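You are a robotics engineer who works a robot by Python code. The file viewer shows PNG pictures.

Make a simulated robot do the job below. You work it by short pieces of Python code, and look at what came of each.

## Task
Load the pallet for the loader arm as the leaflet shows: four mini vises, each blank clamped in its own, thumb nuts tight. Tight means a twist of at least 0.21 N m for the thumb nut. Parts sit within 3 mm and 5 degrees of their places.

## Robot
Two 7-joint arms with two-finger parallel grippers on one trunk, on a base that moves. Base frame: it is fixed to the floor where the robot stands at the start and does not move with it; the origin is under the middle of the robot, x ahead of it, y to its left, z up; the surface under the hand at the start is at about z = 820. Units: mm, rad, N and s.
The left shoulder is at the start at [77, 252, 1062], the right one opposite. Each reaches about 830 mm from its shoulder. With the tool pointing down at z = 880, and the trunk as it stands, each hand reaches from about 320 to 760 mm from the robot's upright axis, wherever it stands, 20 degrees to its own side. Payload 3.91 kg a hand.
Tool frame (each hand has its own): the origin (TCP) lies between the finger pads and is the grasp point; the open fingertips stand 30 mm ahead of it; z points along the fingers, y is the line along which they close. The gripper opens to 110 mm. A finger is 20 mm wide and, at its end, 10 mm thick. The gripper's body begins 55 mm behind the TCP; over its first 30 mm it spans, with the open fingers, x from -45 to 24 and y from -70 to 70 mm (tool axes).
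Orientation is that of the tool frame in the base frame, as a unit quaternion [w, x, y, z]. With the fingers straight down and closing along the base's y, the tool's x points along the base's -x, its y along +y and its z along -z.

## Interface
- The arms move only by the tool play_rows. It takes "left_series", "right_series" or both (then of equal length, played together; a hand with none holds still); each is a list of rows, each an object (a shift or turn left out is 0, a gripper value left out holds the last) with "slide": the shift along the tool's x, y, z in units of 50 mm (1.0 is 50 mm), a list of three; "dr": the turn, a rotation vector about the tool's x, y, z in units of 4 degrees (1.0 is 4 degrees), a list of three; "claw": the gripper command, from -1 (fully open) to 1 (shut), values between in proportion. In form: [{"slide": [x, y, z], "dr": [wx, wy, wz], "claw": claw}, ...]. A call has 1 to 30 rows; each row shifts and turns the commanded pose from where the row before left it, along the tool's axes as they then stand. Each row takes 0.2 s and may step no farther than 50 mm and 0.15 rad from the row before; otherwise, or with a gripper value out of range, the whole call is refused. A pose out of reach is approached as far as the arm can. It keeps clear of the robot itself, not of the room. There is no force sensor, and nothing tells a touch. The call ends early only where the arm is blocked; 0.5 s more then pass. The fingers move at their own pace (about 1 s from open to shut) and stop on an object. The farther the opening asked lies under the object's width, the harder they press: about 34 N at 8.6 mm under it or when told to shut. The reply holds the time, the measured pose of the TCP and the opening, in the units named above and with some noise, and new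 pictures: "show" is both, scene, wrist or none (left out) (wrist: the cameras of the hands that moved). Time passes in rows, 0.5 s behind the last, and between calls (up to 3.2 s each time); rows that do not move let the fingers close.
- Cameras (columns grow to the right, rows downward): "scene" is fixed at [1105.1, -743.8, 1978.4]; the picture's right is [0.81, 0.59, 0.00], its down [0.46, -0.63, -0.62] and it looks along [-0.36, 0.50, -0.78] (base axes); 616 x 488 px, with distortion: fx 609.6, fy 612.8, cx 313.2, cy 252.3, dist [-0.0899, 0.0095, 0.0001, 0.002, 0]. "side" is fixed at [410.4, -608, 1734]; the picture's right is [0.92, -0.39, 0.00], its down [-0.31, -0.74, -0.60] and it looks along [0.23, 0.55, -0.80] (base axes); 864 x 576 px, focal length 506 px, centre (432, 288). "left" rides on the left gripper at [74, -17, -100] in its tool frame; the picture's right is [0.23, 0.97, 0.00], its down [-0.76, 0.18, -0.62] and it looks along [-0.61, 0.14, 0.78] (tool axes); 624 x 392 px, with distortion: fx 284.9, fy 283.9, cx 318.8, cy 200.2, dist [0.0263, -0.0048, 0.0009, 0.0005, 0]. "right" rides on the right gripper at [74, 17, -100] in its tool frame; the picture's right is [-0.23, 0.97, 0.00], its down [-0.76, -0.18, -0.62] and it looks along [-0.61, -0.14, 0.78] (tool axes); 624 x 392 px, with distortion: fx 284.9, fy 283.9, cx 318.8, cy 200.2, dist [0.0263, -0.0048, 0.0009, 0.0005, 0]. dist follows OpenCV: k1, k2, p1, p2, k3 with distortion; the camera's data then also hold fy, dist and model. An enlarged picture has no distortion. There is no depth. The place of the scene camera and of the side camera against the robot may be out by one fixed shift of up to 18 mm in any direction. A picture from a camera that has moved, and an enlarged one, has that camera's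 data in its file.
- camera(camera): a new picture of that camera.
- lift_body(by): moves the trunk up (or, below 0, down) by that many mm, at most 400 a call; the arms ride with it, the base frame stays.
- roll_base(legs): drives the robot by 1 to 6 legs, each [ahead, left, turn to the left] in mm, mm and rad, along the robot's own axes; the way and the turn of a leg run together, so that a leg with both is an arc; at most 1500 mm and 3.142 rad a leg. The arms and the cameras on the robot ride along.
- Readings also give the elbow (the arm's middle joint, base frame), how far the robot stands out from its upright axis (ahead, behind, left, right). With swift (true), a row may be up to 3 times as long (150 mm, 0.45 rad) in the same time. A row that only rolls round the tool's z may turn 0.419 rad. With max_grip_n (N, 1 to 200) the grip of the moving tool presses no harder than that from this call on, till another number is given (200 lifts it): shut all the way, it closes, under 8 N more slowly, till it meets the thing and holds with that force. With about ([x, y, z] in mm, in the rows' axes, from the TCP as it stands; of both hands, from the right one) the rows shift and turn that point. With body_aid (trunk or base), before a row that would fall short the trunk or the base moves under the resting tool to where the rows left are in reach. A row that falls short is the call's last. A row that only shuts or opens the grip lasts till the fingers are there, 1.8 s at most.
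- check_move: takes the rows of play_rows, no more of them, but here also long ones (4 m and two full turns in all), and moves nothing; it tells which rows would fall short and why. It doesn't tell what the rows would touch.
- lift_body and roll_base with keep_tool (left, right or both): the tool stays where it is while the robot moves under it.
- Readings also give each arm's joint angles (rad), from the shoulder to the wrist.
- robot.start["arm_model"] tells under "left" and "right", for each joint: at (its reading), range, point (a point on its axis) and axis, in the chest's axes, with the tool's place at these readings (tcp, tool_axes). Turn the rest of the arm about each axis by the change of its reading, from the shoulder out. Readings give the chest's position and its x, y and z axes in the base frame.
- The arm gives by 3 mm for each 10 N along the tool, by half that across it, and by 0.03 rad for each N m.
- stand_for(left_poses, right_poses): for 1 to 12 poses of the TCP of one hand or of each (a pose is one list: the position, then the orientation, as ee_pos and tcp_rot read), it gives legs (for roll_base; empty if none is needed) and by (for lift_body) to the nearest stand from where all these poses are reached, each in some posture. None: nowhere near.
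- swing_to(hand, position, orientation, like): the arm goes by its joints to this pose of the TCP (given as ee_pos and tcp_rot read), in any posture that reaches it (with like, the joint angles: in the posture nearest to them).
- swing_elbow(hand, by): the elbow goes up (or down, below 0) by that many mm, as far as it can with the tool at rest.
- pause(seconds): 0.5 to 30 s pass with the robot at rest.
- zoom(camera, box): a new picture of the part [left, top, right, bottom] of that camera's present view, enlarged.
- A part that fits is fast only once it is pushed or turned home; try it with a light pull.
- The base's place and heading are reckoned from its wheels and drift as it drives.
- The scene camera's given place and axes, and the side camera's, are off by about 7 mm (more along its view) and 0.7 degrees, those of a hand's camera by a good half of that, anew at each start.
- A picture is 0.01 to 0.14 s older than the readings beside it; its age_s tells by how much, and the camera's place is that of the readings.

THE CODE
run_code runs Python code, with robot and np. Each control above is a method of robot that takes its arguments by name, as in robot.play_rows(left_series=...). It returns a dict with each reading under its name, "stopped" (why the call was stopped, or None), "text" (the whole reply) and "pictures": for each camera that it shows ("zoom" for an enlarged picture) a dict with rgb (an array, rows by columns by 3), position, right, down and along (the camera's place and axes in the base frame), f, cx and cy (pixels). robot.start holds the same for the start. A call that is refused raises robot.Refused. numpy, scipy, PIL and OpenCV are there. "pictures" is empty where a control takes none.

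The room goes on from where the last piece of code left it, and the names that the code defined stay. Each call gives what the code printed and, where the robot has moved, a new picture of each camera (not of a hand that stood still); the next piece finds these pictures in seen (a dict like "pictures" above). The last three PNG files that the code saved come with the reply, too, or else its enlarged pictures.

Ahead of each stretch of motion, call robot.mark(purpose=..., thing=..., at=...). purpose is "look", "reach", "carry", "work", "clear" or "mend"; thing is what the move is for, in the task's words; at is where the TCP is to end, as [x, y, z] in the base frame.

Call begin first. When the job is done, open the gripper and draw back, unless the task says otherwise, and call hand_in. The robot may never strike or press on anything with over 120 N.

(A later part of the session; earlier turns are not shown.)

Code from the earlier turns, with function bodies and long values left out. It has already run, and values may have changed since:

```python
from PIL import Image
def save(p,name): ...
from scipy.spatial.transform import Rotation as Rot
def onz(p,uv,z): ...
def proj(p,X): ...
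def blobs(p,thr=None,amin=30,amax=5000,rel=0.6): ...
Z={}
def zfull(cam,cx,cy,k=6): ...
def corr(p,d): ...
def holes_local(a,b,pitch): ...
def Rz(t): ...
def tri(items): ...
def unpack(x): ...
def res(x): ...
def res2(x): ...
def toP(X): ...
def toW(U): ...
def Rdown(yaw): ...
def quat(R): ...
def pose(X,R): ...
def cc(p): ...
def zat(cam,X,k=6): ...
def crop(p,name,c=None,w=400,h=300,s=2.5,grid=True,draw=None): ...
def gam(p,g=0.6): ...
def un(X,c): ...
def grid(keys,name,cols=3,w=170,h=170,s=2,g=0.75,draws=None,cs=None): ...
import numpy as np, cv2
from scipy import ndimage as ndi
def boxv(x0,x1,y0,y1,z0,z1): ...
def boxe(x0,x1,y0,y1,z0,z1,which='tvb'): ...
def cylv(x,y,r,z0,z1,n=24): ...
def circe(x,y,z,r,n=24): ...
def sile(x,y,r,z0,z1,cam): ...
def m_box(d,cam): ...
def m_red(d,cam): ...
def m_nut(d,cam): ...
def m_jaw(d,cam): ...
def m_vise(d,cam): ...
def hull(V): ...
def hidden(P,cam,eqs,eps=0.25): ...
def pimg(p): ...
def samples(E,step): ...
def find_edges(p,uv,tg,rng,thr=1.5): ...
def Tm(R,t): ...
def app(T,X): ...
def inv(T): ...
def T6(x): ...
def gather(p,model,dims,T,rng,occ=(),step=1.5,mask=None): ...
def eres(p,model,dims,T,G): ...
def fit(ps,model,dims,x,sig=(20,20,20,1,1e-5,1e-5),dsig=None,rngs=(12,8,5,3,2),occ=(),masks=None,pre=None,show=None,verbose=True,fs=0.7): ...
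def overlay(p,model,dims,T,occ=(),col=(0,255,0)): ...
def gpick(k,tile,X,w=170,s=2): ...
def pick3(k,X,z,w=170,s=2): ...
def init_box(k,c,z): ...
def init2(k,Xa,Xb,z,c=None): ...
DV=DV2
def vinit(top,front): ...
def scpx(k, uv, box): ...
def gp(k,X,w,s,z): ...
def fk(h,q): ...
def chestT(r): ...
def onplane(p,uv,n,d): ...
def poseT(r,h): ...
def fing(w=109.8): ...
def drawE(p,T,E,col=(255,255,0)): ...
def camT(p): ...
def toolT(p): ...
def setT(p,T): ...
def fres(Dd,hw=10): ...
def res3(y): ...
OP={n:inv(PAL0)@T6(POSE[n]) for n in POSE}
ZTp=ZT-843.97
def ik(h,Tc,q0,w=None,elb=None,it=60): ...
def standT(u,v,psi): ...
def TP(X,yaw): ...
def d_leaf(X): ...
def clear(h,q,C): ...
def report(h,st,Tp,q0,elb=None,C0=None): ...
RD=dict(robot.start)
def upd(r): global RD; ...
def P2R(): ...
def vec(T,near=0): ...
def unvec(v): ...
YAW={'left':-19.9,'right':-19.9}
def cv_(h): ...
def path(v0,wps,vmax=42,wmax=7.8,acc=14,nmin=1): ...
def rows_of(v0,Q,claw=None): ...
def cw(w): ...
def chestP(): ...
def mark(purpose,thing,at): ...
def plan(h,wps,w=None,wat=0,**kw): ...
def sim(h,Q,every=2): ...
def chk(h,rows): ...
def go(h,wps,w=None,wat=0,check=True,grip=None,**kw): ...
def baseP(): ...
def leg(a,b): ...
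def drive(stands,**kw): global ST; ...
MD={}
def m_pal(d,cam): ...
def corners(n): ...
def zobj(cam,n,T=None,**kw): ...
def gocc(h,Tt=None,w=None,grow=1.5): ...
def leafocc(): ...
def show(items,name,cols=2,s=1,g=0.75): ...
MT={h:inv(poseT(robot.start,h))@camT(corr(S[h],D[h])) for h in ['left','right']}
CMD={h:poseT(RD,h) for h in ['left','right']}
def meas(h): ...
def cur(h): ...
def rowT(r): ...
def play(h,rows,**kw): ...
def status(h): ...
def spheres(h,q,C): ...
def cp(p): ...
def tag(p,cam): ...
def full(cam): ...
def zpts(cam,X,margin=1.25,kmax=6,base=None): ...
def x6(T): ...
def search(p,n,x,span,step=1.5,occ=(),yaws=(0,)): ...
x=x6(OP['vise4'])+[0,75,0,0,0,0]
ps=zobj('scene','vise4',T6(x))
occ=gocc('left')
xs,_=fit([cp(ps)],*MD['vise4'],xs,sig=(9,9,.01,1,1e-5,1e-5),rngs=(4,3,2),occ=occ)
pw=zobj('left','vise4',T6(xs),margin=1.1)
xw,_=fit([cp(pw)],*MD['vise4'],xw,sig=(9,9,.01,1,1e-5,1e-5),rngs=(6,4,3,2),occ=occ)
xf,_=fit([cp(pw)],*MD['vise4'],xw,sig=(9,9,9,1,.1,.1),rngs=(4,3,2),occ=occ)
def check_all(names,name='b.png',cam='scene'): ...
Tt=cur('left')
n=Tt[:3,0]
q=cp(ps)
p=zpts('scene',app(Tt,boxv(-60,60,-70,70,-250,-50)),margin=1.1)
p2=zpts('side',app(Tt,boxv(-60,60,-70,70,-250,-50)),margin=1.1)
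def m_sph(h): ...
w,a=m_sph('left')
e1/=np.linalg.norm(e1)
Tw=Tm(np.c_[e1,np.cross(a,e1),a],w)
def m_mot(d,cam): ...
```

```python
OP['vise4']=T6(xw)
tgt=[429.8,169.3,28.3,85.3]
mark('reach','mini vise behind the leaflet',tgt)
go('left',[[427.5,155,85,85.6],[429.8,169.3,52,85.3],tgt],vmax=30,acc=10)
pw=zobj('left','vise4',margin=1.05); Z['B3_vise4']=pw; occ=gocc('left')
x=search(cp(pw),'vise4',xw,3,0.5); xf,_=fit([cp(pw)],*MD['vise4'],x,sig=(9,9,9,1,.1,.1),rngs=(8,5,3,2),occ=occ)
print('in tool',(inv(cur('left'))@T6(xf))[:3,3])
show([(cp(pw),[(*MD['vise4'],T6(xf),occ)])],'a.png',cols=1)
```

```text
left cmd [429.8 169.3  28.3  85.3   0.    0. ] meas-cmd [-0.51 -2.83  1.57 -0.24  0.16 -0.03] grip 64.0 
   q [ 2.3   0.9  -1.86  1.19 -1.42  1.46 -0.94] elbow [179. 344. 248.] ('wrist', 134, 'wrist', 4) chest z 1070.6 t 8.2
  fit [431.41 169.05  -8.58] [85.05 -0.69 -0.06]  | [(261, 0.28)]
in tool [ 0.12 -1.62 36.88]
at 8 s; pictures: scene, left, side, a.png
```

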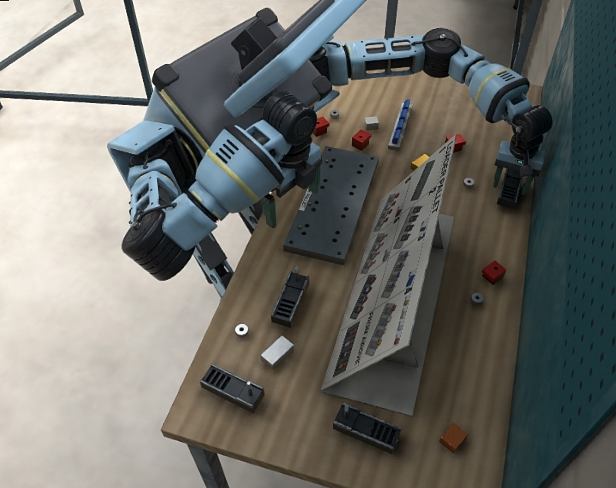

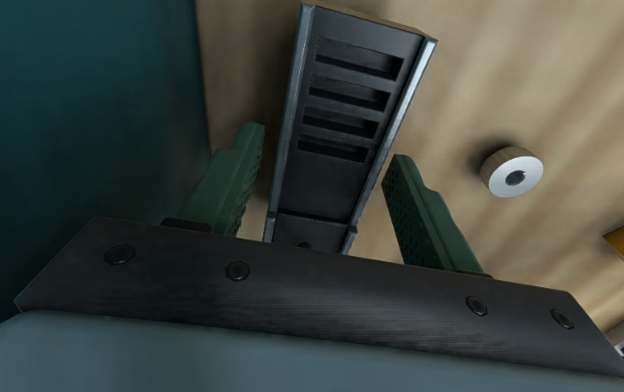

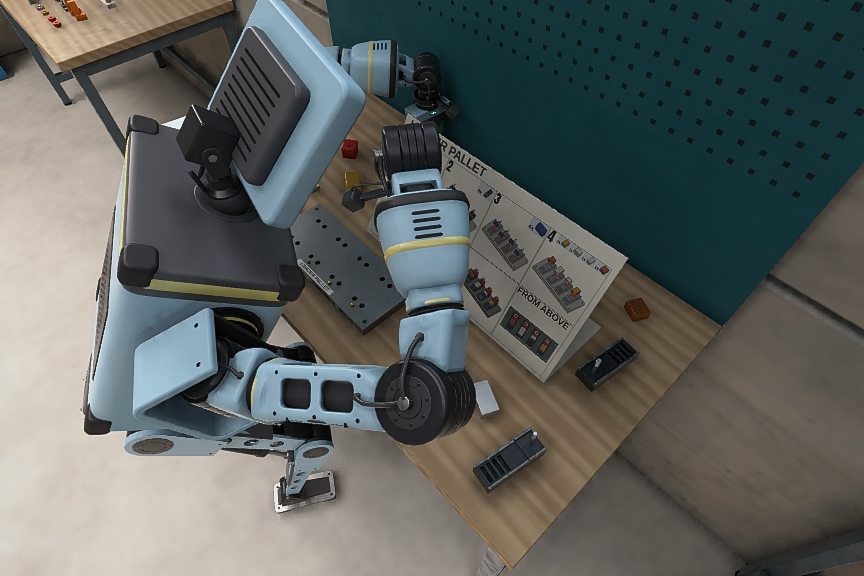

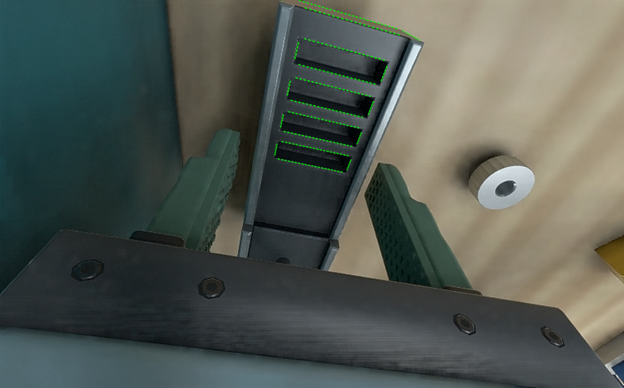

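```python
def grip(h,w,n=None):
    r=play(h,[{'claw':cw(w)}],**({} if n is None else {'max_grip_n':n})); print('grip',RD[h+'_grip_width'],'t',RD['clock']); return r
wps=[[427,170,62,85.3],[385,185,92,72],[270,205,100,28],[155,199,95,-17]]
Q,rows=plan('left',wps); sim('left',Q); chk('left',rows)
grip('left',0)
mark('carry','mini vise',[0,123,36])
if 42<RD['left_grip_width']<47:
    go('left',wps)
    Z['B4']=p=tag(zfull('left',330,125,1.5),'left'); save(gam(p),'a.png')
```

```text
sim: leaflet ('cam', 55) wall ('wrist', 5) max err 0.0 end q [ 2.55  1.46 -1.75  2.38 -1.37  1.7  -2.07] elbow [ 65. 491. 241.]
grip 45.9 t 9.2
left cmd [155. 199.  95. -17.   0.   0.] meas-cmd [ 1.16 -0.57  0.87 -0.03 -0.22  0.07] grip 45.9 
   q [ 2.54  1.46 -1.75  2.38 -1.37  1.69 -2.07] elbow [ 66. 491. 241.] ('body', 101, 'wrist', 270) chest z 1070.9 t 13.1
at 13 s; pictures: scene, left, side, a.png
```

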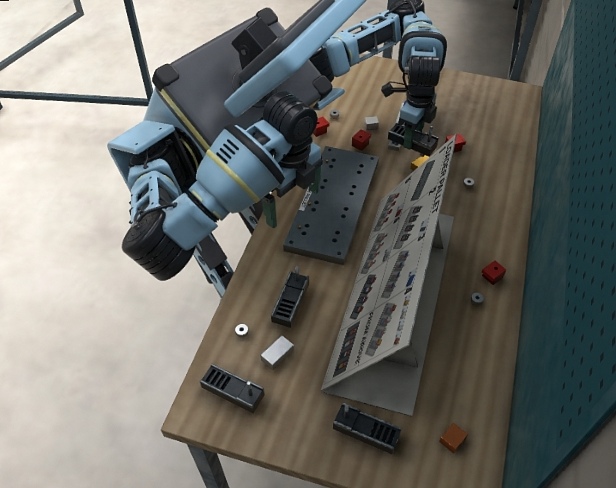

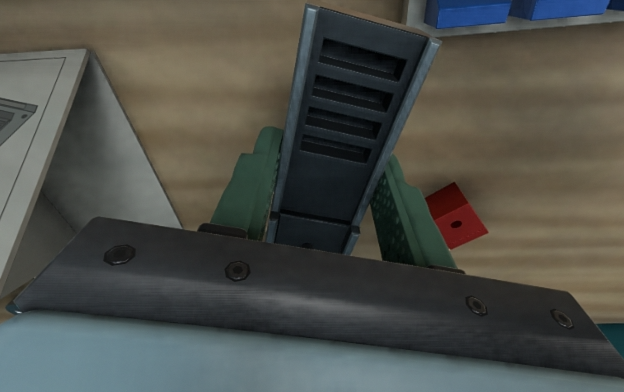

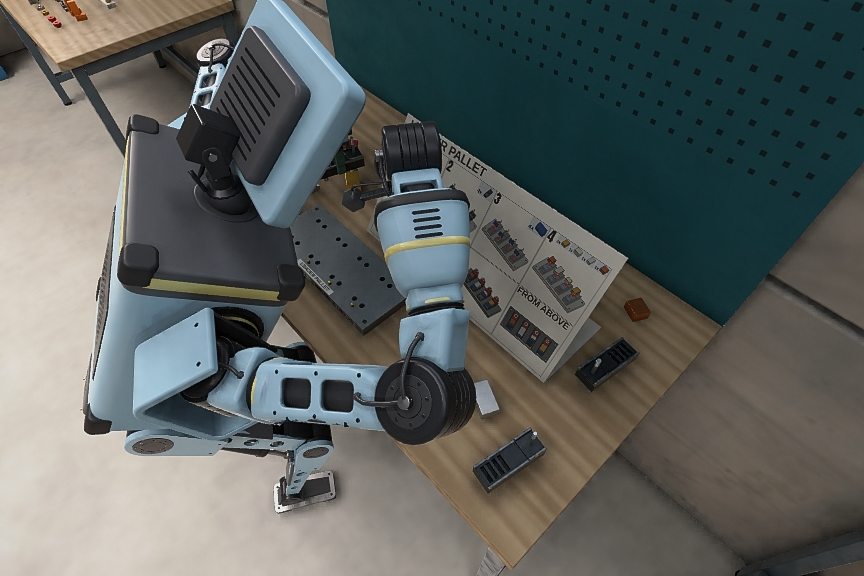

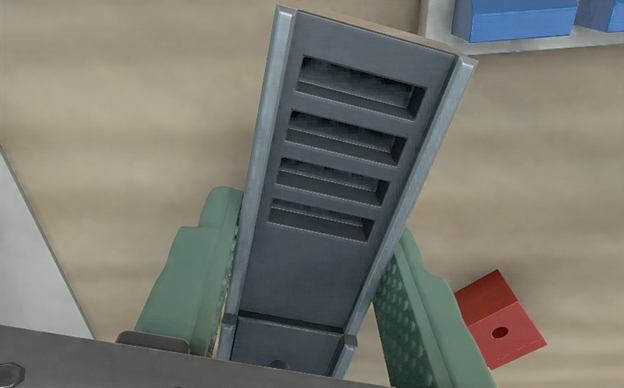

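```python
def baseR():
    x,y,t=RD['robot x, y, heading']; return Tm(Rz(t),[x,y,0])
_drive=drive
def drive(stands,**kw):
    B0=baseR(); r=_drive(stands,**kw); dB=baseR()@inv(B0)
    for h in CMD:
        if kw.get('keep_tool') not in (h,'both'): CMD[h]=dB@CMD[h]
        status(h)
    return r
r=drive([(-403,-165,3)])
```

```text
legs [[ -60.19 -206.06    0.49]] now [-407.3  -160.44    3.08]
left cmd [-82.36 210.15  95.    10.96   0.     0.  ] meas-cmd [ 3.59  1.19 -0.53  0.47 -0.23  0.02] grip 45.9 
   q [ 2.54  1.46 -1.75  2.38 -1.37  1.69 -2.07] elbow [-298.  426.  245.] ('finger', 236, 'wrist', 510) chest z 1072.4 t 15.6
right cmd [  -0.55 -301.78  292.67    2.91    0.      0.  ] meas-cmd [5.   1.68 3.1  0.27 0.   0.  ] grip 109.9 
   q [ 2.53  0.64 -1.2   1.88 -1.04  2.01 -1.72] elbow [ -45. -572.  337.] ('finger', 223, 'wrist', 420) chest z 1072.4 t 15.6
at 16 s; pictures: scene, right, left, side
```

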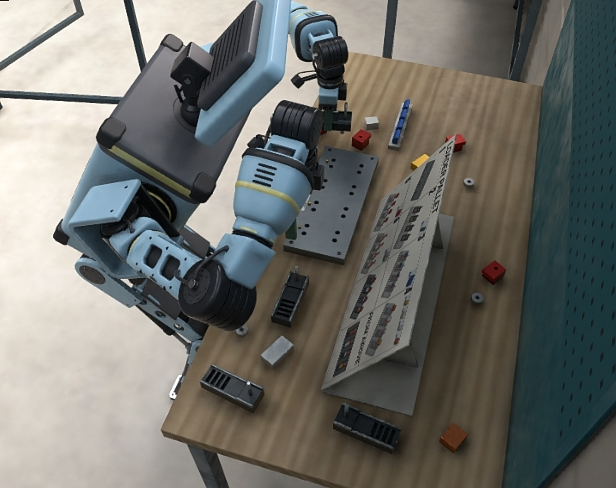

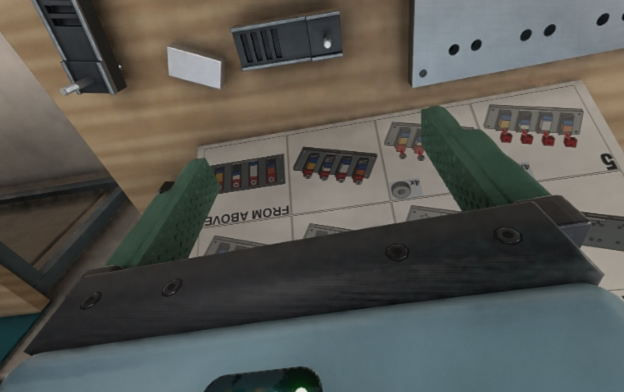

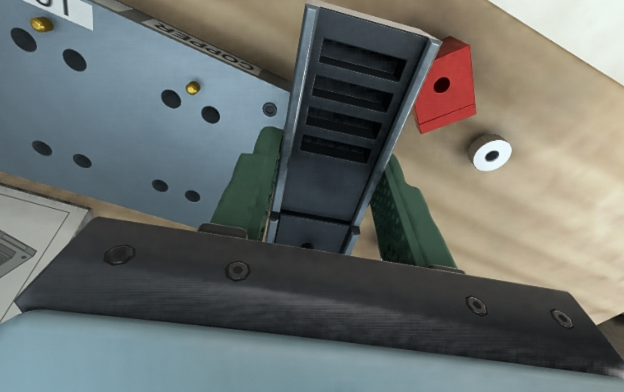

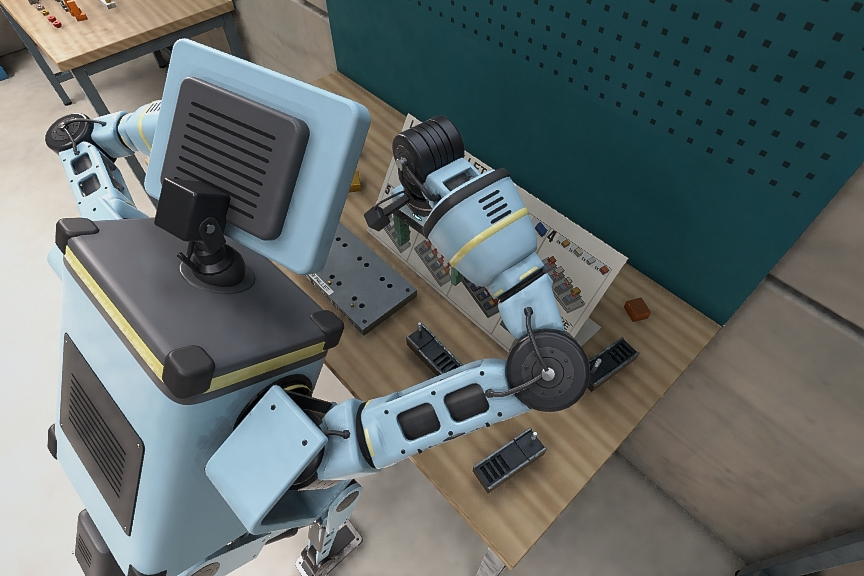

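```python
HL=holes_local(26,78,82)
def loc_holes(h,p,occ=(),tol=12,sig=(30,30,30,1,.05,.05),verbose=True):
    "pose of the pallet as seen, in the present pallet-frame estimate"
    q=cp(p); b=blobs(p,amin=60,amax=20000,rel=0.7); X=onz(q,b[:,:2],0).reshape(-1,3); H=np.array(list(HL.values()))
    best=(-1,)
    for a in X:
        for c in H:
            d=a-c
            if np.linalg.norm(d)>tol: continue
            e=np.linalg.norm(X[:,None]-d-H[None],axis=2).min(1); s=(e<2.5).sum()-e[e<2.5].sum()/50
            if s>best[0]: best=(s,d)
    return best[1]
def fitpal(ps,x0,occ,sig=(30,30,30,1,.05,.05),rngs=(6,4,3,2),**kw):
    return fit([cp(p) for p in ps],*MD['pal'],x0,sig=sig,rngs=rngs,occ=occ,**kw)[0]
HELD={}
HELD['left']=inv(unvec([429.8,169.3,28.3,85.3]))@T6(xf); HELD['left'][1,3]=0
def solids(n,T,grow=1.5):
    out=[]
    for v in MD[n][0](MD[n][1],np.array([0,0,1e4]))[1]:
        q=hull(app(T,v)); q[:,3]-=grow; out.append(q)
    return out
pl=tag(zfull('left',140,110,2.2),'left'); Z['H_l']=pl
d=loc_holes('left',pl); print(d); occ=gocc('left')+solids('vise4',cur('left')@HELD['left'])
xl=fitpal([pl],[*d,0],occ); 
pr=tag(zfull('right',520,50,3),'right'); Z['H_r']=pr
d=loc_holes('right',pr); print(d); xr=fitpal([pr],[*d,0],gocc('right'))
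xr4=fitpal([pr],[*d,0],gocc('right'),sig=(30,30,30,1,1e-5,1e-5)); xl4=fitpal([pl],xl[:4],occ,sig=(30,30,30,1,1e-5,1e-5))
pv=tag(zfull('left',355,65,3),'left'); pv2=tag(zfull('left',325,185,3),'left')
x,_=fit([cp(pv),cp(pv2)],*MD['vise4'],x6(cur('left')@HELD['left']),sig=(9,9,9,1,.1,.1),rngs=(12,8,5,3),occ=gocc('left'))
HELD['left']=inv(cur('left'))@T6(x); print(HELD['left'][:3,3],vec(cur('left'))[3]-np.degrees(x[3]))
show([(cp(pl),[(*MD['pal'],T6(xl),occ)]),(cp(pr),[(*MD['pal'],T6(xr),())]),(cp(pv),[(*MD['vise4'],T6(x))]),(cp(pv2),[(*MD['vise4'],T6(x))])],'a.png')
```

```text
[-8.24  3.93  0.  ]
  fit [-7.89  3.29 -1.  ] [-0.24  0.26 -0.09]  | [(122, 0.19)]
[-4.7   0.31  0.  ]
  fit [-3.95  1.29 -1.26] [-0.32 -0.15  0.18]  | [(88, 0.05)]
  fit [-3.82  1.62 -1.87] [-0.29 -0.    0.  ]  | [(88, 0.06)]
  fit [-7.87  3.21 -0.88] [-0.33  0.   -0.  ]  | [(122, 0.24)]
  fit [-82.27 209.42  58.66] [10.73 -1.82 -0.03]  | [(234, 0.3), (80, 0.64)]
[ 0.05 -0.74 36.34] 0.22598870991846454
at 16 s; pictures: a.png
```

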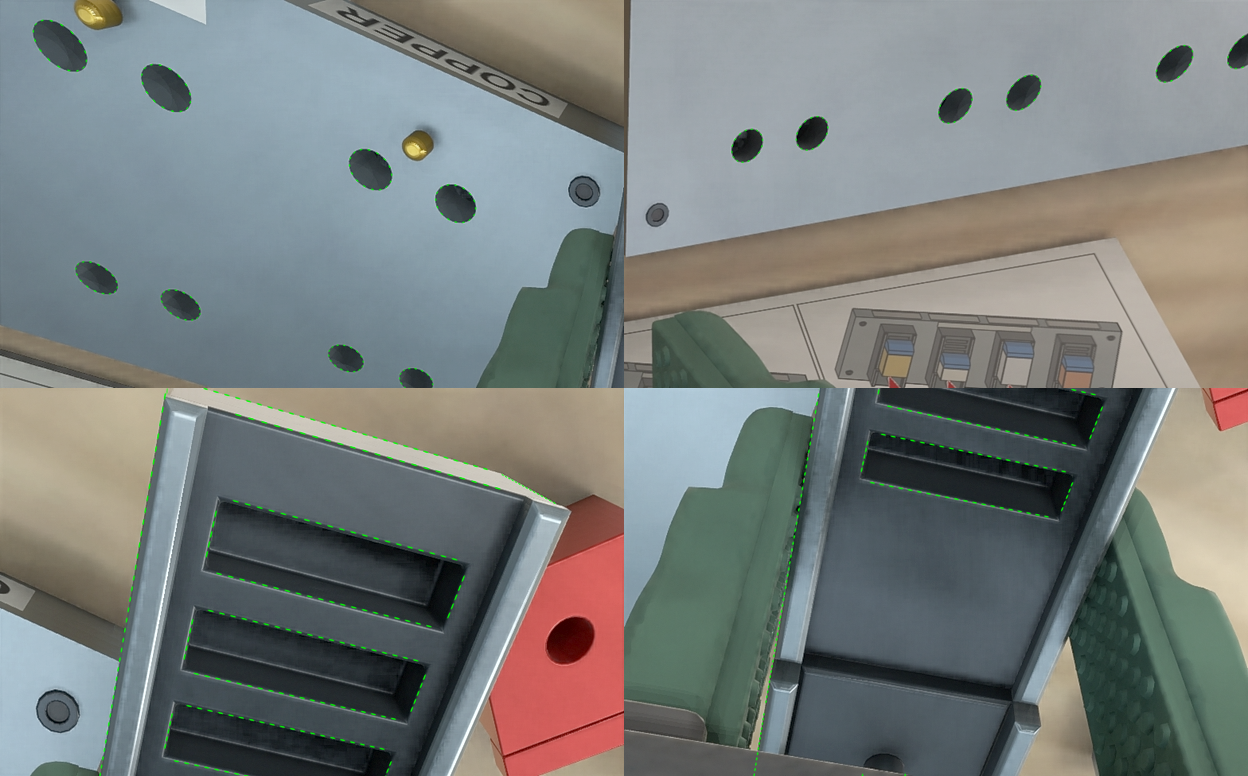

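```python
def m_vise2(d,cam):
    L,W,F,s0,sw,sl,xs,zs,rs,xt,ht,yi,h1,h2,dp=d
    E=[]
    for i in range(4): E+=boxe(s0+12*i-sw/2,s0+12*i+sw/2,-sl/2,sl/2,0,F,'t')
    E+=[((-L/2,-17,F),(-L/2,17,F)),((xt,-17,F),(xt,17,F)),((xt,-17,F+ht),(xt,17,F+ht)),((L/2,-17,F+ht),(L/2,17,F+ht))]
    E+=[((-L/2,-W/2,0),(-L/2,W/2,0)),((L/2,-W/2,0),(L/2,W/2,0))]
    for sg in(-1,1):
        far=abs(cam[1])>70 
        E+=[((-L/2,sg*W/2,F+h1),(xt,sg*W/2,F+h1)),((xt,sg*W/2,F+h2),(L/2,sg*W/2,F+h2))]
        E+=[((-L/2,sg*W/2,0),(L/2,sg*W/2,0))] if far else []
        E+=[((x,sg*W/2,0),(x,sg*W/2,F)) for x in(-L/2,L/2)] if far else []
    E+=sile(xs,0,rs,F+4,zs-18,cam)+circe(xs,0,zs,rs-1,12)
    So=[boxv(-L/2,L/2,-W/2,W/2,0,F),boxv(xt,L/2,-W/2,W/2,F,F+ht),cylv(xs,0,rs-0.2,F,zs-1)]
    for sg in (-1,1):
        So+=[np.array([[x,sg*y,z] for x in xx for y,z in[(yi,F),(W/2,F),(W/2,F+h),(W/2-1.2,F+h+1.2),(yi+1.2,F+h+1.2),(yi,F+h)]]) for xx,h in[((-L/2,xt),h1),((xt,L/2),h2)]]
    return E,So
DV2=np.r_[DV,25.4,3,18,2.8,7.8,6]
# fixed cameras on vise1 and vise2 first
for k in Z:
    if Z[k]['cam'] in('scene','side'): Z[k].setdefault('clock',0)
for n in ['vise1','vise2','vise3']:
    x_,d_=fit([cp(Z['sc_'+n]),cp(Z['sd_'+n])],m_vise2,DV2,x6(OP[n]),dsig=[.5]*15,rngs=(2,2,1.5))
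Th=cur('left')
x,d_=fit([cp(pv),cp(pv2)],m_vise2,DV2,x6(Th@HELD['left'])*[1,1,1,1,0,0],sig=(9,9,9,1,.005,.005),dsig=[.1]*9+[.5]*6,rngs=(8,5,3),occ=gocc('left'))
print((inv(Th)@T6(x))[:3,3])
show([(cp(pv),[(m_vise2,d_,T6(x))]),(cp(pv2),[(m_vise2,d_,T6(x))])],'a.png')
```

```text
fit [  -8.84 -333.23   -7.89] [88.01 -0.   -0.  ] [123.64  45.6   23.65 -50.11   7.62  30.36  44.91  77.01   3.83  24.52   3.37  18.     1.8    8.31   6.  ] | [(630, 0.24), (647, 0.13)]
  fit [ -55.74 -574.3    -7.68] [-10.41  -0.     0.  ] [123.83  45.36  23.75 -50.09   7.75  30.44  44.9   77.08   3.86  25.2    3.27  18.     2.19   7.35   6.  ] | [(590, 0.18), (636, 0.33)]
  fit [ 226.06 -578.74   -7.32] [172.05   0.    -0.  ] [123.68  45.78  23.61 -49.77   7.59  30.21  45.12  76.87   3.86  25.43   3.82  18.     2.88   7.79   6.  ] | [(621, 0.28), (611, 0.18)]
  fit [-82.35 210.38  57.95] [10.97  0.12  0.02] [123.6   45.76  23.72 -49.8    7.62  30.39  45.    76.9    3.86  25.01   3.35  18.     2.46   7.91   6.  ] | [(231, 0.38), (152, 0.2)]
[-0.05  0.22 37.05]
at 16 s; pictures: a.png
```

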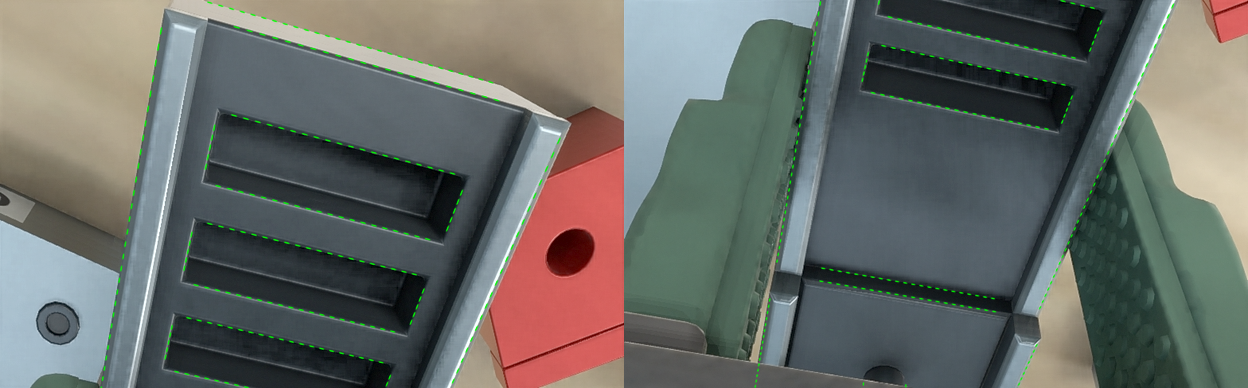

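```python
DV2=np.array([123.6,45.7,23.7,-49.95,7.65,30.35,45,76.9,3.86,25.05,3.35,18,2.46,7.9,6])
for n in MD:
    if n[:4]=='vise': MD[n]=(m_vise2,DV2)
HELD['left']=inv(Th)@T6(x)
SV=[123,41,-41,-123]
def yawof(T): return np.arctan2(T[1,0],T[0,0])
def anchor(h,Tseen,Ttrue,at=(0,0,0),dz=True):
    "shift the hand's believed pose (x,y,z,yaw) so that the thing seen falls on its known place"
    a=app(Tseen,at); b=app(Ttrue,at); R=Rz(yawof(Ttrue@inv(Tseen)))
    if not dz: b[2]=a[2]
    A=Tm(R,b-R@a); CMD[h]=P2R()@A@cur(h); print('  anchor',h,b-a,round(np.degrees(yawof(A)),2)); return A
def place_vec(h,Tt,ref=(0,0,0),near=None,up=0):
    "tool vec that puts the held part's point ref on that of Tt, yaws equal"
    v=cv_(h); H=HELD[h]; To=unvec(v)@H; dy=np.degrees(yawof(Tt)-yawof(To)); near=v[3] if near is None else near
    v=v.copy(); v[3]=near+(v[3]+dy-near+180)%360-180; v[:3]+=app(Tt,ref)-app(unvec(v)@H,ref); v[2]+=up; return v
anchor('left',T6(xl),np.eye(4),(0,82,0)); anchor('right',T6(xr),np.eye(4),(39,-82,0))
status('left'); status('right')
ST0=Tm(np.eye(3),[0,SV[0],0]); v=place_vec('left',ST0,(0,0,-15)); print(v)
mark('carry','mini vise',v)
go('left',[v+[-8,10,42,1,0,0],v+[0,0,20,0,0,0]],vmax=35)
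def look_station(h,n,s,show_=True):
    Th=cur(h); occ=gocc(h)+solids(n,Th@HELD[h])
    ps=[tag(zfull(h,150,120,2.1),h),tag(zfull(h,480,140,2.1),h)]
    return ps,occ
ps,occ=look_station('left','vise4',0)
show([(cp(p),[(*MD['pal'],np.eye(4),occ)]) for p in ps],'a.png')
```

```text
anchor left [ 7.55 -3.29  0.63] 0.24
  anchor right [ 4.41 -1.07  1.17] 0.32
left cmd [-75.32 206.56  95.63  11.2    0.     0.  ] meas-cmd [-3.45  4.79 -1.16  0.23 -0.23  0.02] grip 45.9 
   q [ 2.54  1.46 -1.75  2.38 -1.37  1.69 -2.07] elbow [-298.  426.  245.] ('finger', 236, 'wrist', 510) chest z 1072.4 t 15.6
right cmd [   5.11 -303.05  293.84    3.23    0.      0.  ] meas-cmd [-0.66  2.95  1.93 -0.06  0.    0.  ] grip 109.9 
   q [ 2.53  0.64 -1.2   1.88 -1.04  2.01 -1.72] elbow [ -45. -572.  337.] ('finger', 223, 'wrist', 420) chest z 1072.4 t 15.6
[ -0.04 122.75  37.05  -0.01   0.     0.  ]
left cmd [ -0.04 122.75  57.05  -0.01   0.     0.  ] meas-cmd [-3.96  3.68 -0.18  0.26 -0.26 -0.19] grip 45.9 
   q [ 2.42  1.07 -1.8   2.22 -1.45  1.5  -2.06] elbow [-178.  383.  263.] ('finger', 125, 'wrist', 433) chest z 1071.0 t 17.4
at 17 s; pictures: scene, left, side, a.png
```

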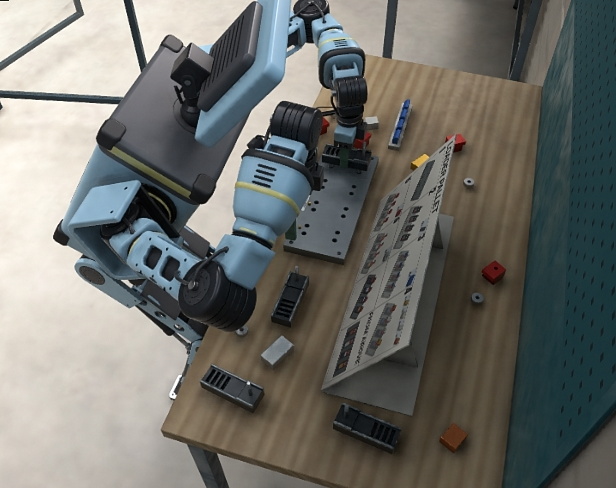

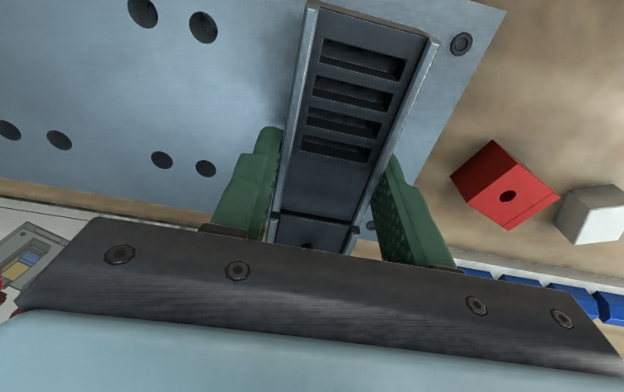

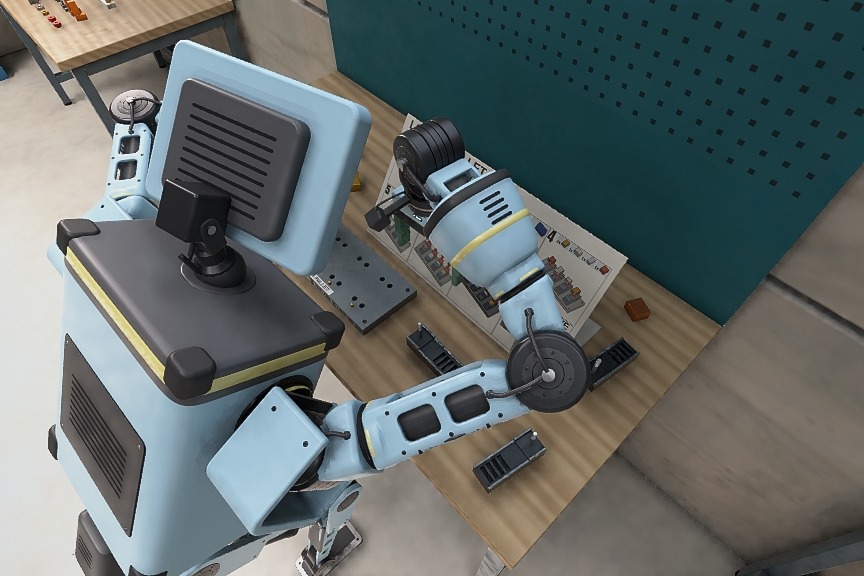

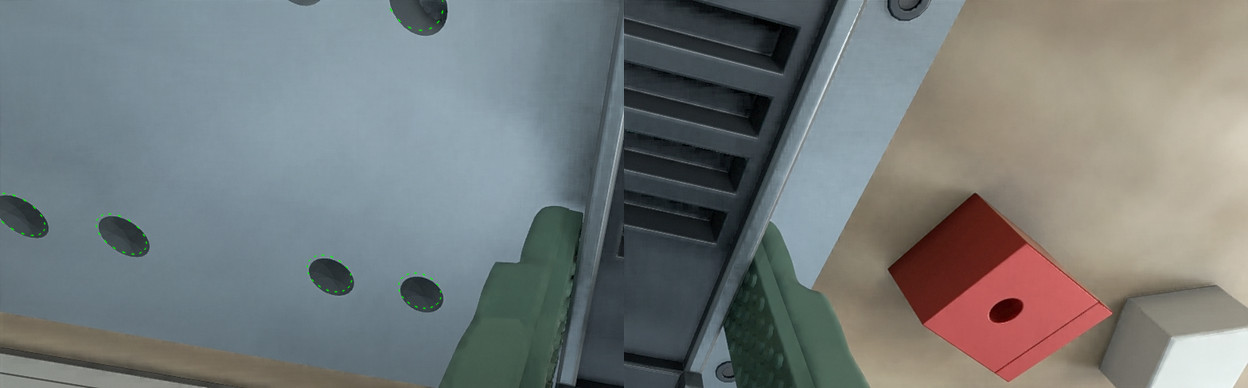

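```python
def m_pal2(d,cam):
    r,a,b,rs,zs=d; E=[]
    for v in HL.values(): E+=circe(v[0],v[1],0,r,16)
    for x in(-60,60):
        for y in(-172,172): E+=circe(x,y,zs,rs,12)
    E+=[((a,-b,0),(a,b,0)),((-a,b,0),(a,b,0)),((-a,-b,0),(a,-b,0)),((-a,b,0),(-a,70,0)),((-a,-b,0),(-a,-70,0))]
    return E,[boxv(-a,a,-b,b,-20,0)]
x_,DP=fit([cp(Z[k]) for k in['sc1','sc2','sd1']],m_pal2,[6.2,76,184,4.8,.6],np.zeros(6),dsig=[.3,2,2,.3,.3],rngs=(5,3,2))
MD['pal']=(m_pal2,DP)
def tiles(h,rows=(65,195),cols=(104,312,520),k=3): return [tag(zfull(h,c,r,k),h) for r in rows for c in cols]
def fit_held(h,n,ps,sig=(3,3,3,.05,.004,.004),rngs=(8,5,3),extra=()):
    Th=cur(h); x,_=fit([cp(p) for p in ps],*MD[n],x6(Th@HELD[h]),sig=sig,rngs=rngs,occ=gocc(h)+list(extra),verbose=False)
    HELD[h]=inv(Th)@T6(x); print('  held',n,HELD[h][:3,3],'yaw',round((np.degrees(x[3])-vec(Th)[3]+90)%180-90,2),'tilt',np.degrees(x[4:])); return x
ps=tiles('left'); xv=fit_held('left','vise4',ps); occ=gocc('left')+solids('vise4',T6(xv))
xp=fitpal(ps,np.zeros(6),occ,rngs=(8,5,3))
rel=inv(T6(xp))@T6(xv); print('vise pins rel. pallet',app(rel,[0,0,-15]),np.degrees(x6(rel)[3:]))
pf=full('left'); show([(cp(pf),[(*MD['pal'],T6(xp),occ),(*MD['vise4'],T6(xv),gocc('left'))])],'a.png',cols=1,s=1.6)
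p=zpts('scene',app(cur('left')@HELD['left'],corners('vise4')),margin=1.4); crop(gam(p),'b.png',w=500,h=400,s=1.6,grid=False)
```

```text
fit [ 0.03 -0.01  0.07] [-0. -0. -0.] [  6.24  76.03 185.03   4.98   0.65] | [(589, 0.05), (548, 0.05), (431, 0.05)]
  held vise4 [-0.13  0.35 37.25] yaw 0.06 tilt [0.23 0.31]
  fit [0.51 1.06 0.61] [-0.13  0.37 -0.11]  | [(25, 0.59), (6, 0.74), (61, 0.1), (130, 0.12), (12, 0.23), (19, 0.1)]
vise pins rel. pallet [ -0.79 122.13   3.39] [ 0.18 -0.14  0.43]
at 17 s; pictures: a.png, b.png
```

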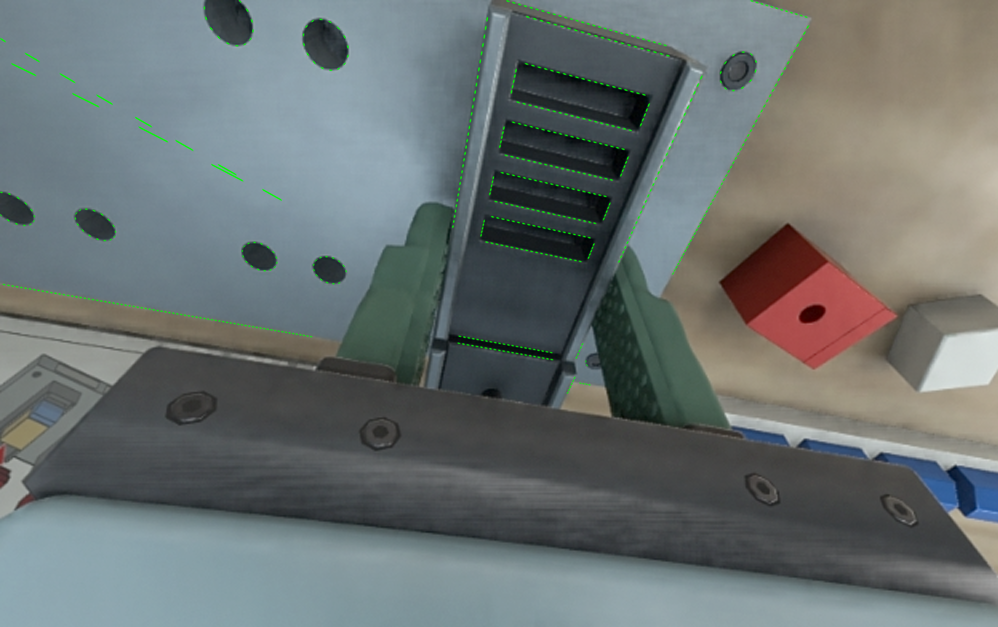

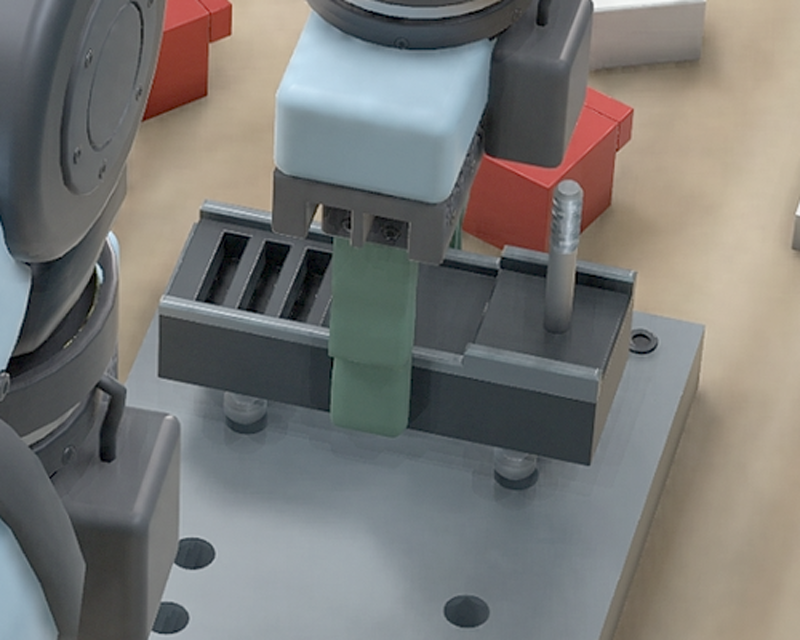

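```python
def settle_target(h,Tseen,Tt,ref):
    "anchor on the seen pallet, then the tool vec for the place Tt"
    anchor(h,Tseen,np.eye(4),Tt[:3,3]); return place_vec(h,Tt,ref)
v=settle_target('left',T6(xp),ST0,(0,0,-15)); print(v,cv_('left'))
def line(h,pts,**kw):
    "explicit rows through the given tool vecs"
    v0=cv_(h); Q=np.array([np.r_[p,np.zeros(6-len(p))] for p in pts],float); cl=kw.pop('claws',None)
    r=play(h,rows_of(v0,Q,cl),**kw); YAW[h]=Q[-1][3]; status(h); return r
UP=np.array([0,0,1,0,0,0.])
line('left',[v+UP*z for z in (17.6,16,13.5,11,9)])
def rel_vise(h,n):
    ps=tiles(h); xv=fit_held(h,n,ps); occ=gocc(h)+solids(n,T6(xv))
    for m in PLACED: occ+=solids(m,OP[m])
    xp=fitpal(ps,np.zeros(6),occ,rngs=(14,8,5,3)); rel=inv(T6(xp))@T6(xv); print('  vise rel. pallet',app(rel,[0,0,0]),'pins',app(rel,[0,0,-15]),np.degrees(x6(rel)[3:])); return xp,xv
PLACED=[]
xp,xv=rel_vise('left','vise4')
```

```text
anchor left [-0.79 -1.05 -1.41] 0.13
[ -0.04 122.59  37.25  -0.06   0.     0.  ] [ -0.84 121.7   55.64   0.12   0.     0.  ]
left cmd [ -0.04 122.59  46.25  -0.06   0.     0.  ] meas-cmd [-4.09  4.64  2.12 -0.02 -0.32  0.17] grip 45.9 
   q [ 2.4   1.07 -1.8   2.21 -1.47  1.49 -2.08] elbow [-175.  380.  261.] ('finger', 122, 'wrist', 431) chest z 1071.1 t 18.7
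  held vise4 [-0.1   0.29 37.28] yaw -0.02 tilt [0.28 0.4 ]
  fit [ 0.4  -0.12 -1.98] [ 0.21  0.41 -0.32]  | [(27, 0.62), (2, 0.58), (56, 0.1), (130, 0.11), (13, 0.13), (19, 0.12)]
  vise rel. pallet [  0.16 123.08  10.06] pins [ -0.03 123.05  -4.94] [-0.29 -0.14  0.72]
at 19 s; pictures: scene, left, side, 211_zoom.png, 212_zoom.png, 213_zoom.png
```

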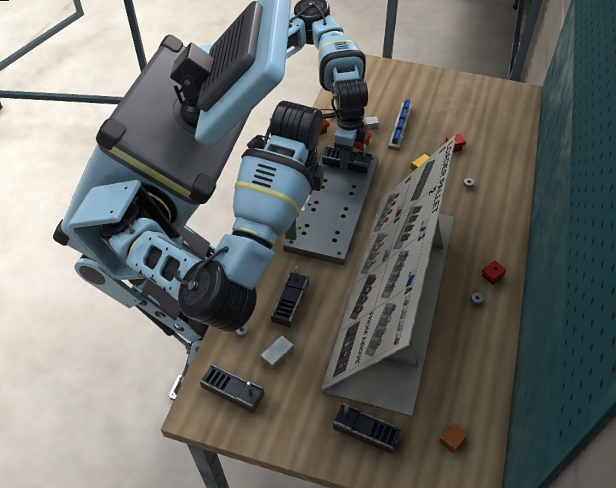

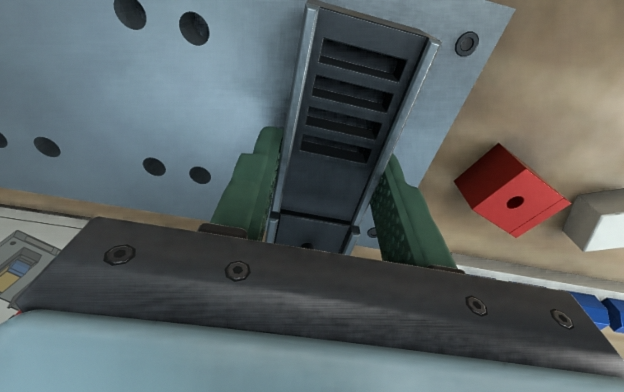

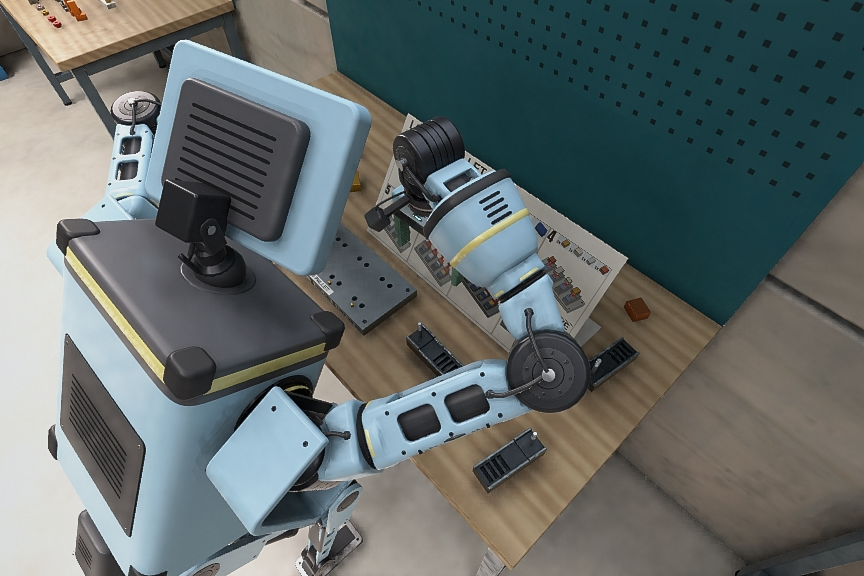

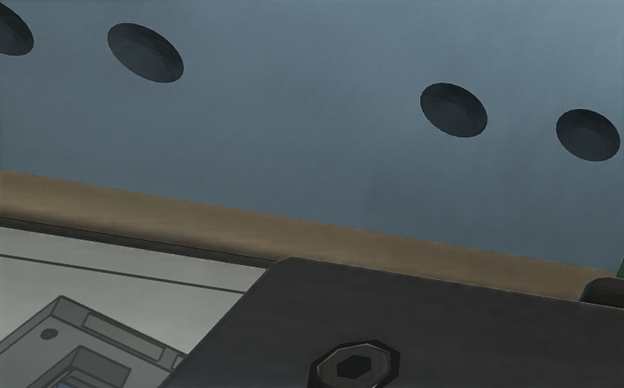

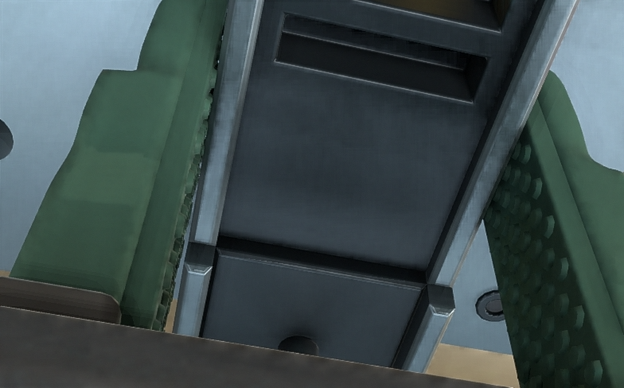

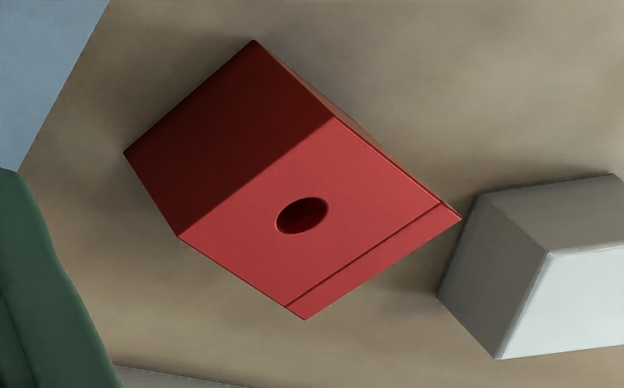

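```python
def tiny(): Image.new('RGB',(8,8)).save('z.png')
mark('work','press the mini vise home',v)
line('left',[v+UP*z for z in (6,3,0,-3,-5.5,-7.5)])
xp,xv=rel_vise('left','vise4')
p=zpts('scene',app(ST0,corners('vise4')),margin=1.3); crop(gam(p),'b.png',w=440,h=300,s=1.6,grid=False)
```

```text
left cmd [ -0.04 122.59  29.75  -0.06   0.     0.  ] meas-cmd [-3.91  4.57  7.82  0.2   0.11 -0.02] grip 45.9 
   q [ 2.37  1.07 -1.81  2.21 -1.5   1.48 -2.07] elbow [-177.  380.  254.] ('finger', 119, 'wrist', 432) chest z 1071.7 t 20.0
  held vise4 [-0.09  0.28 37.29] yaw -0.04 tilt [0.28 0.41]
  fit [-2.    1.52  2.44] [-0.59 -3.13  0.39]  | [(18, 0.87), (1, 0.0), (16, 0.6), (26, 0.63), (1, 0.0), (1, 0.0)]
  vise rel. pallet [  0.85 121.74  -3.33] pins [  0.84 122.63 -18.3 ] [ 0.49  3.41 -0.  ]
at 20 s; pictures: scene, left, side, b.png
```

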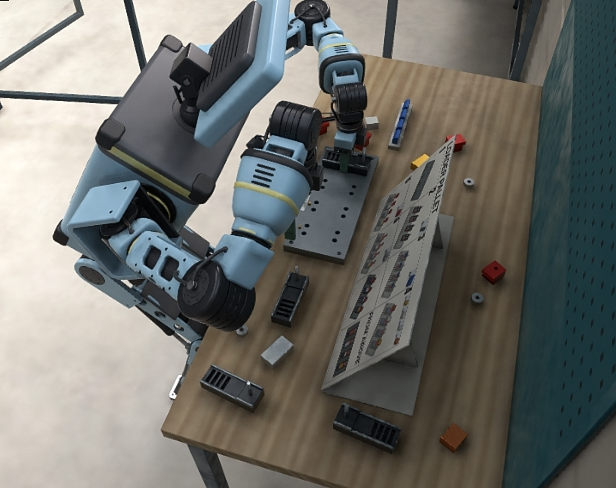

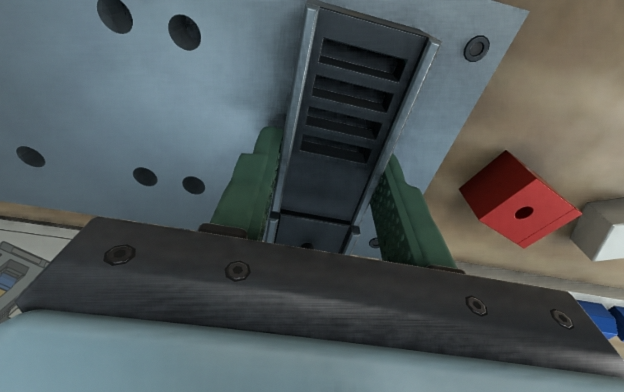

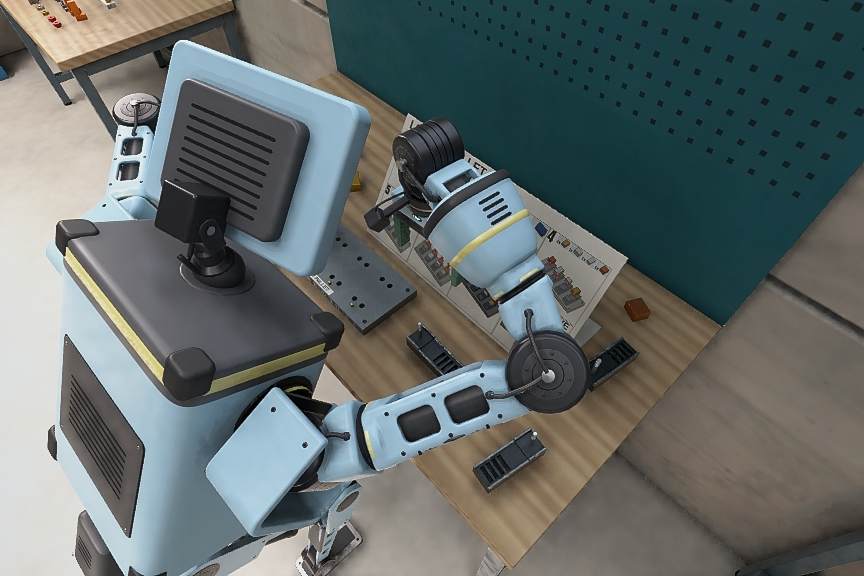

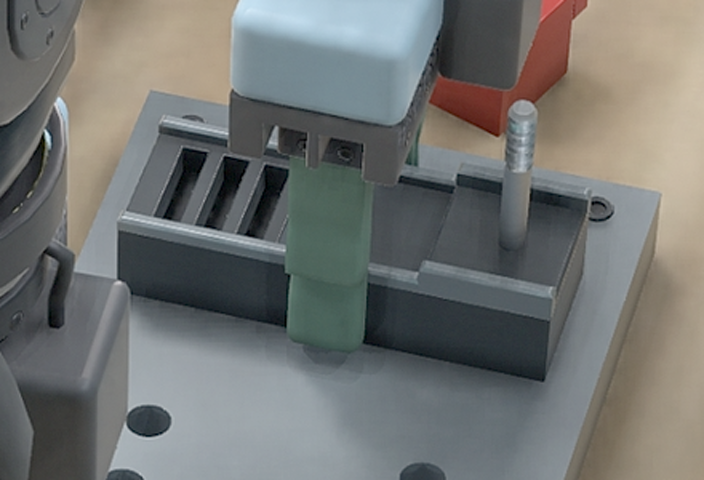

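```python
def rel_vise(h,n,dz=0):
    ps=tiles(h); xv=fit_held(h,n,ps); occ=gocc(h)+solids(n,T6(xv))
    for m in PLACED: occ+=solids(m,OP[m])
    xp=fitpal(ps,[0,0,dz,0],occ,rngs=(14,8,5,3)); rel=inv(T6(xp))@T6(xv); print('  vise rel. pallet',app(rel,[0,0,0]),'pins',app(rel,[0,0,-15]),np.degrees(x6(rel)[3:])); return xp,xv
def scene_fit(n,T,occ=(),sig=(.01,.01,5,.02,1e-5,1e-5),rngs=(5,3,2),cam='scene'):
    p=zobj(cam,n,T,margin=1.2); x,_=fit([cp(p)],*MD[n],x6(T),sig=sig,rngs=rngs,occ=occ); return x,p
xp,xv=rel_vise('left','vise4',-8.5)
scene_fit('vise4',ST0,gocc('left',unvec(v)))
line('left',[v+UP*z for z in (-3,1,3)])
xp,xv=rel_vise('left','vise4',1)
scene_fit('vise4',ST0,gocc('left',unvec(v))); tiny()
```

```text
held vise4 [-0.09  0.29 37.29] yaw -0.04 tilt [0.28 0.42]
  fit [ 0.29 -0.3  -7.34] [ 0.18  0.06 -0.11]  | [(29, 0.7), (1, 0.0), (55, 0.09), (67, 0.34), (2, 0.33), (21, 0.09)]
  vise rel. pallet [  0.15 123.18  -0.32] pins [  0.01 123.24 -15.32] [-0.29  0.23  0.52]
  fit [  0.   123.     0.55] [-0.23 -0.    0.  ]  | [(462, 0.96)]
left cmd [ -0.04 122.59  40.25  -0.06   0.     0.  ] meas-cmd [-3.24  4.65  2.02  0.2   0.    0.  ] grip 45.9 
   q [ 2.38  1.07 -1.8   2.22 -1.49  1.48 -2.07] elbow [-177.  384.  256.] ('finger', 121, 'wrist', 433) chest z 1070.8 t 21.2
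  held vise4 [-0.09  0.29 37.29] yaw -0.03 tilt [0.32 0.41]
  fit [ 0.14 -0.08 -1.42] [ 0.11  0.18 -0.19]  | [(28, 0.7), (1, 0.0), (56, 0.09), (69, 0.3), (2, 0.25), (20, 0.08)]
  vise rel. pallet [  0.16 122.98   4.  ] pins [  0.   123.02 -11.  ] [-0.2   0.14  0.6 ]
  fit [  0.  123.    2.1] [-0.15  0.    0.  ]  | [(425, 0.57)]
at 21 s; pictures: scene, left, side, z.png
```

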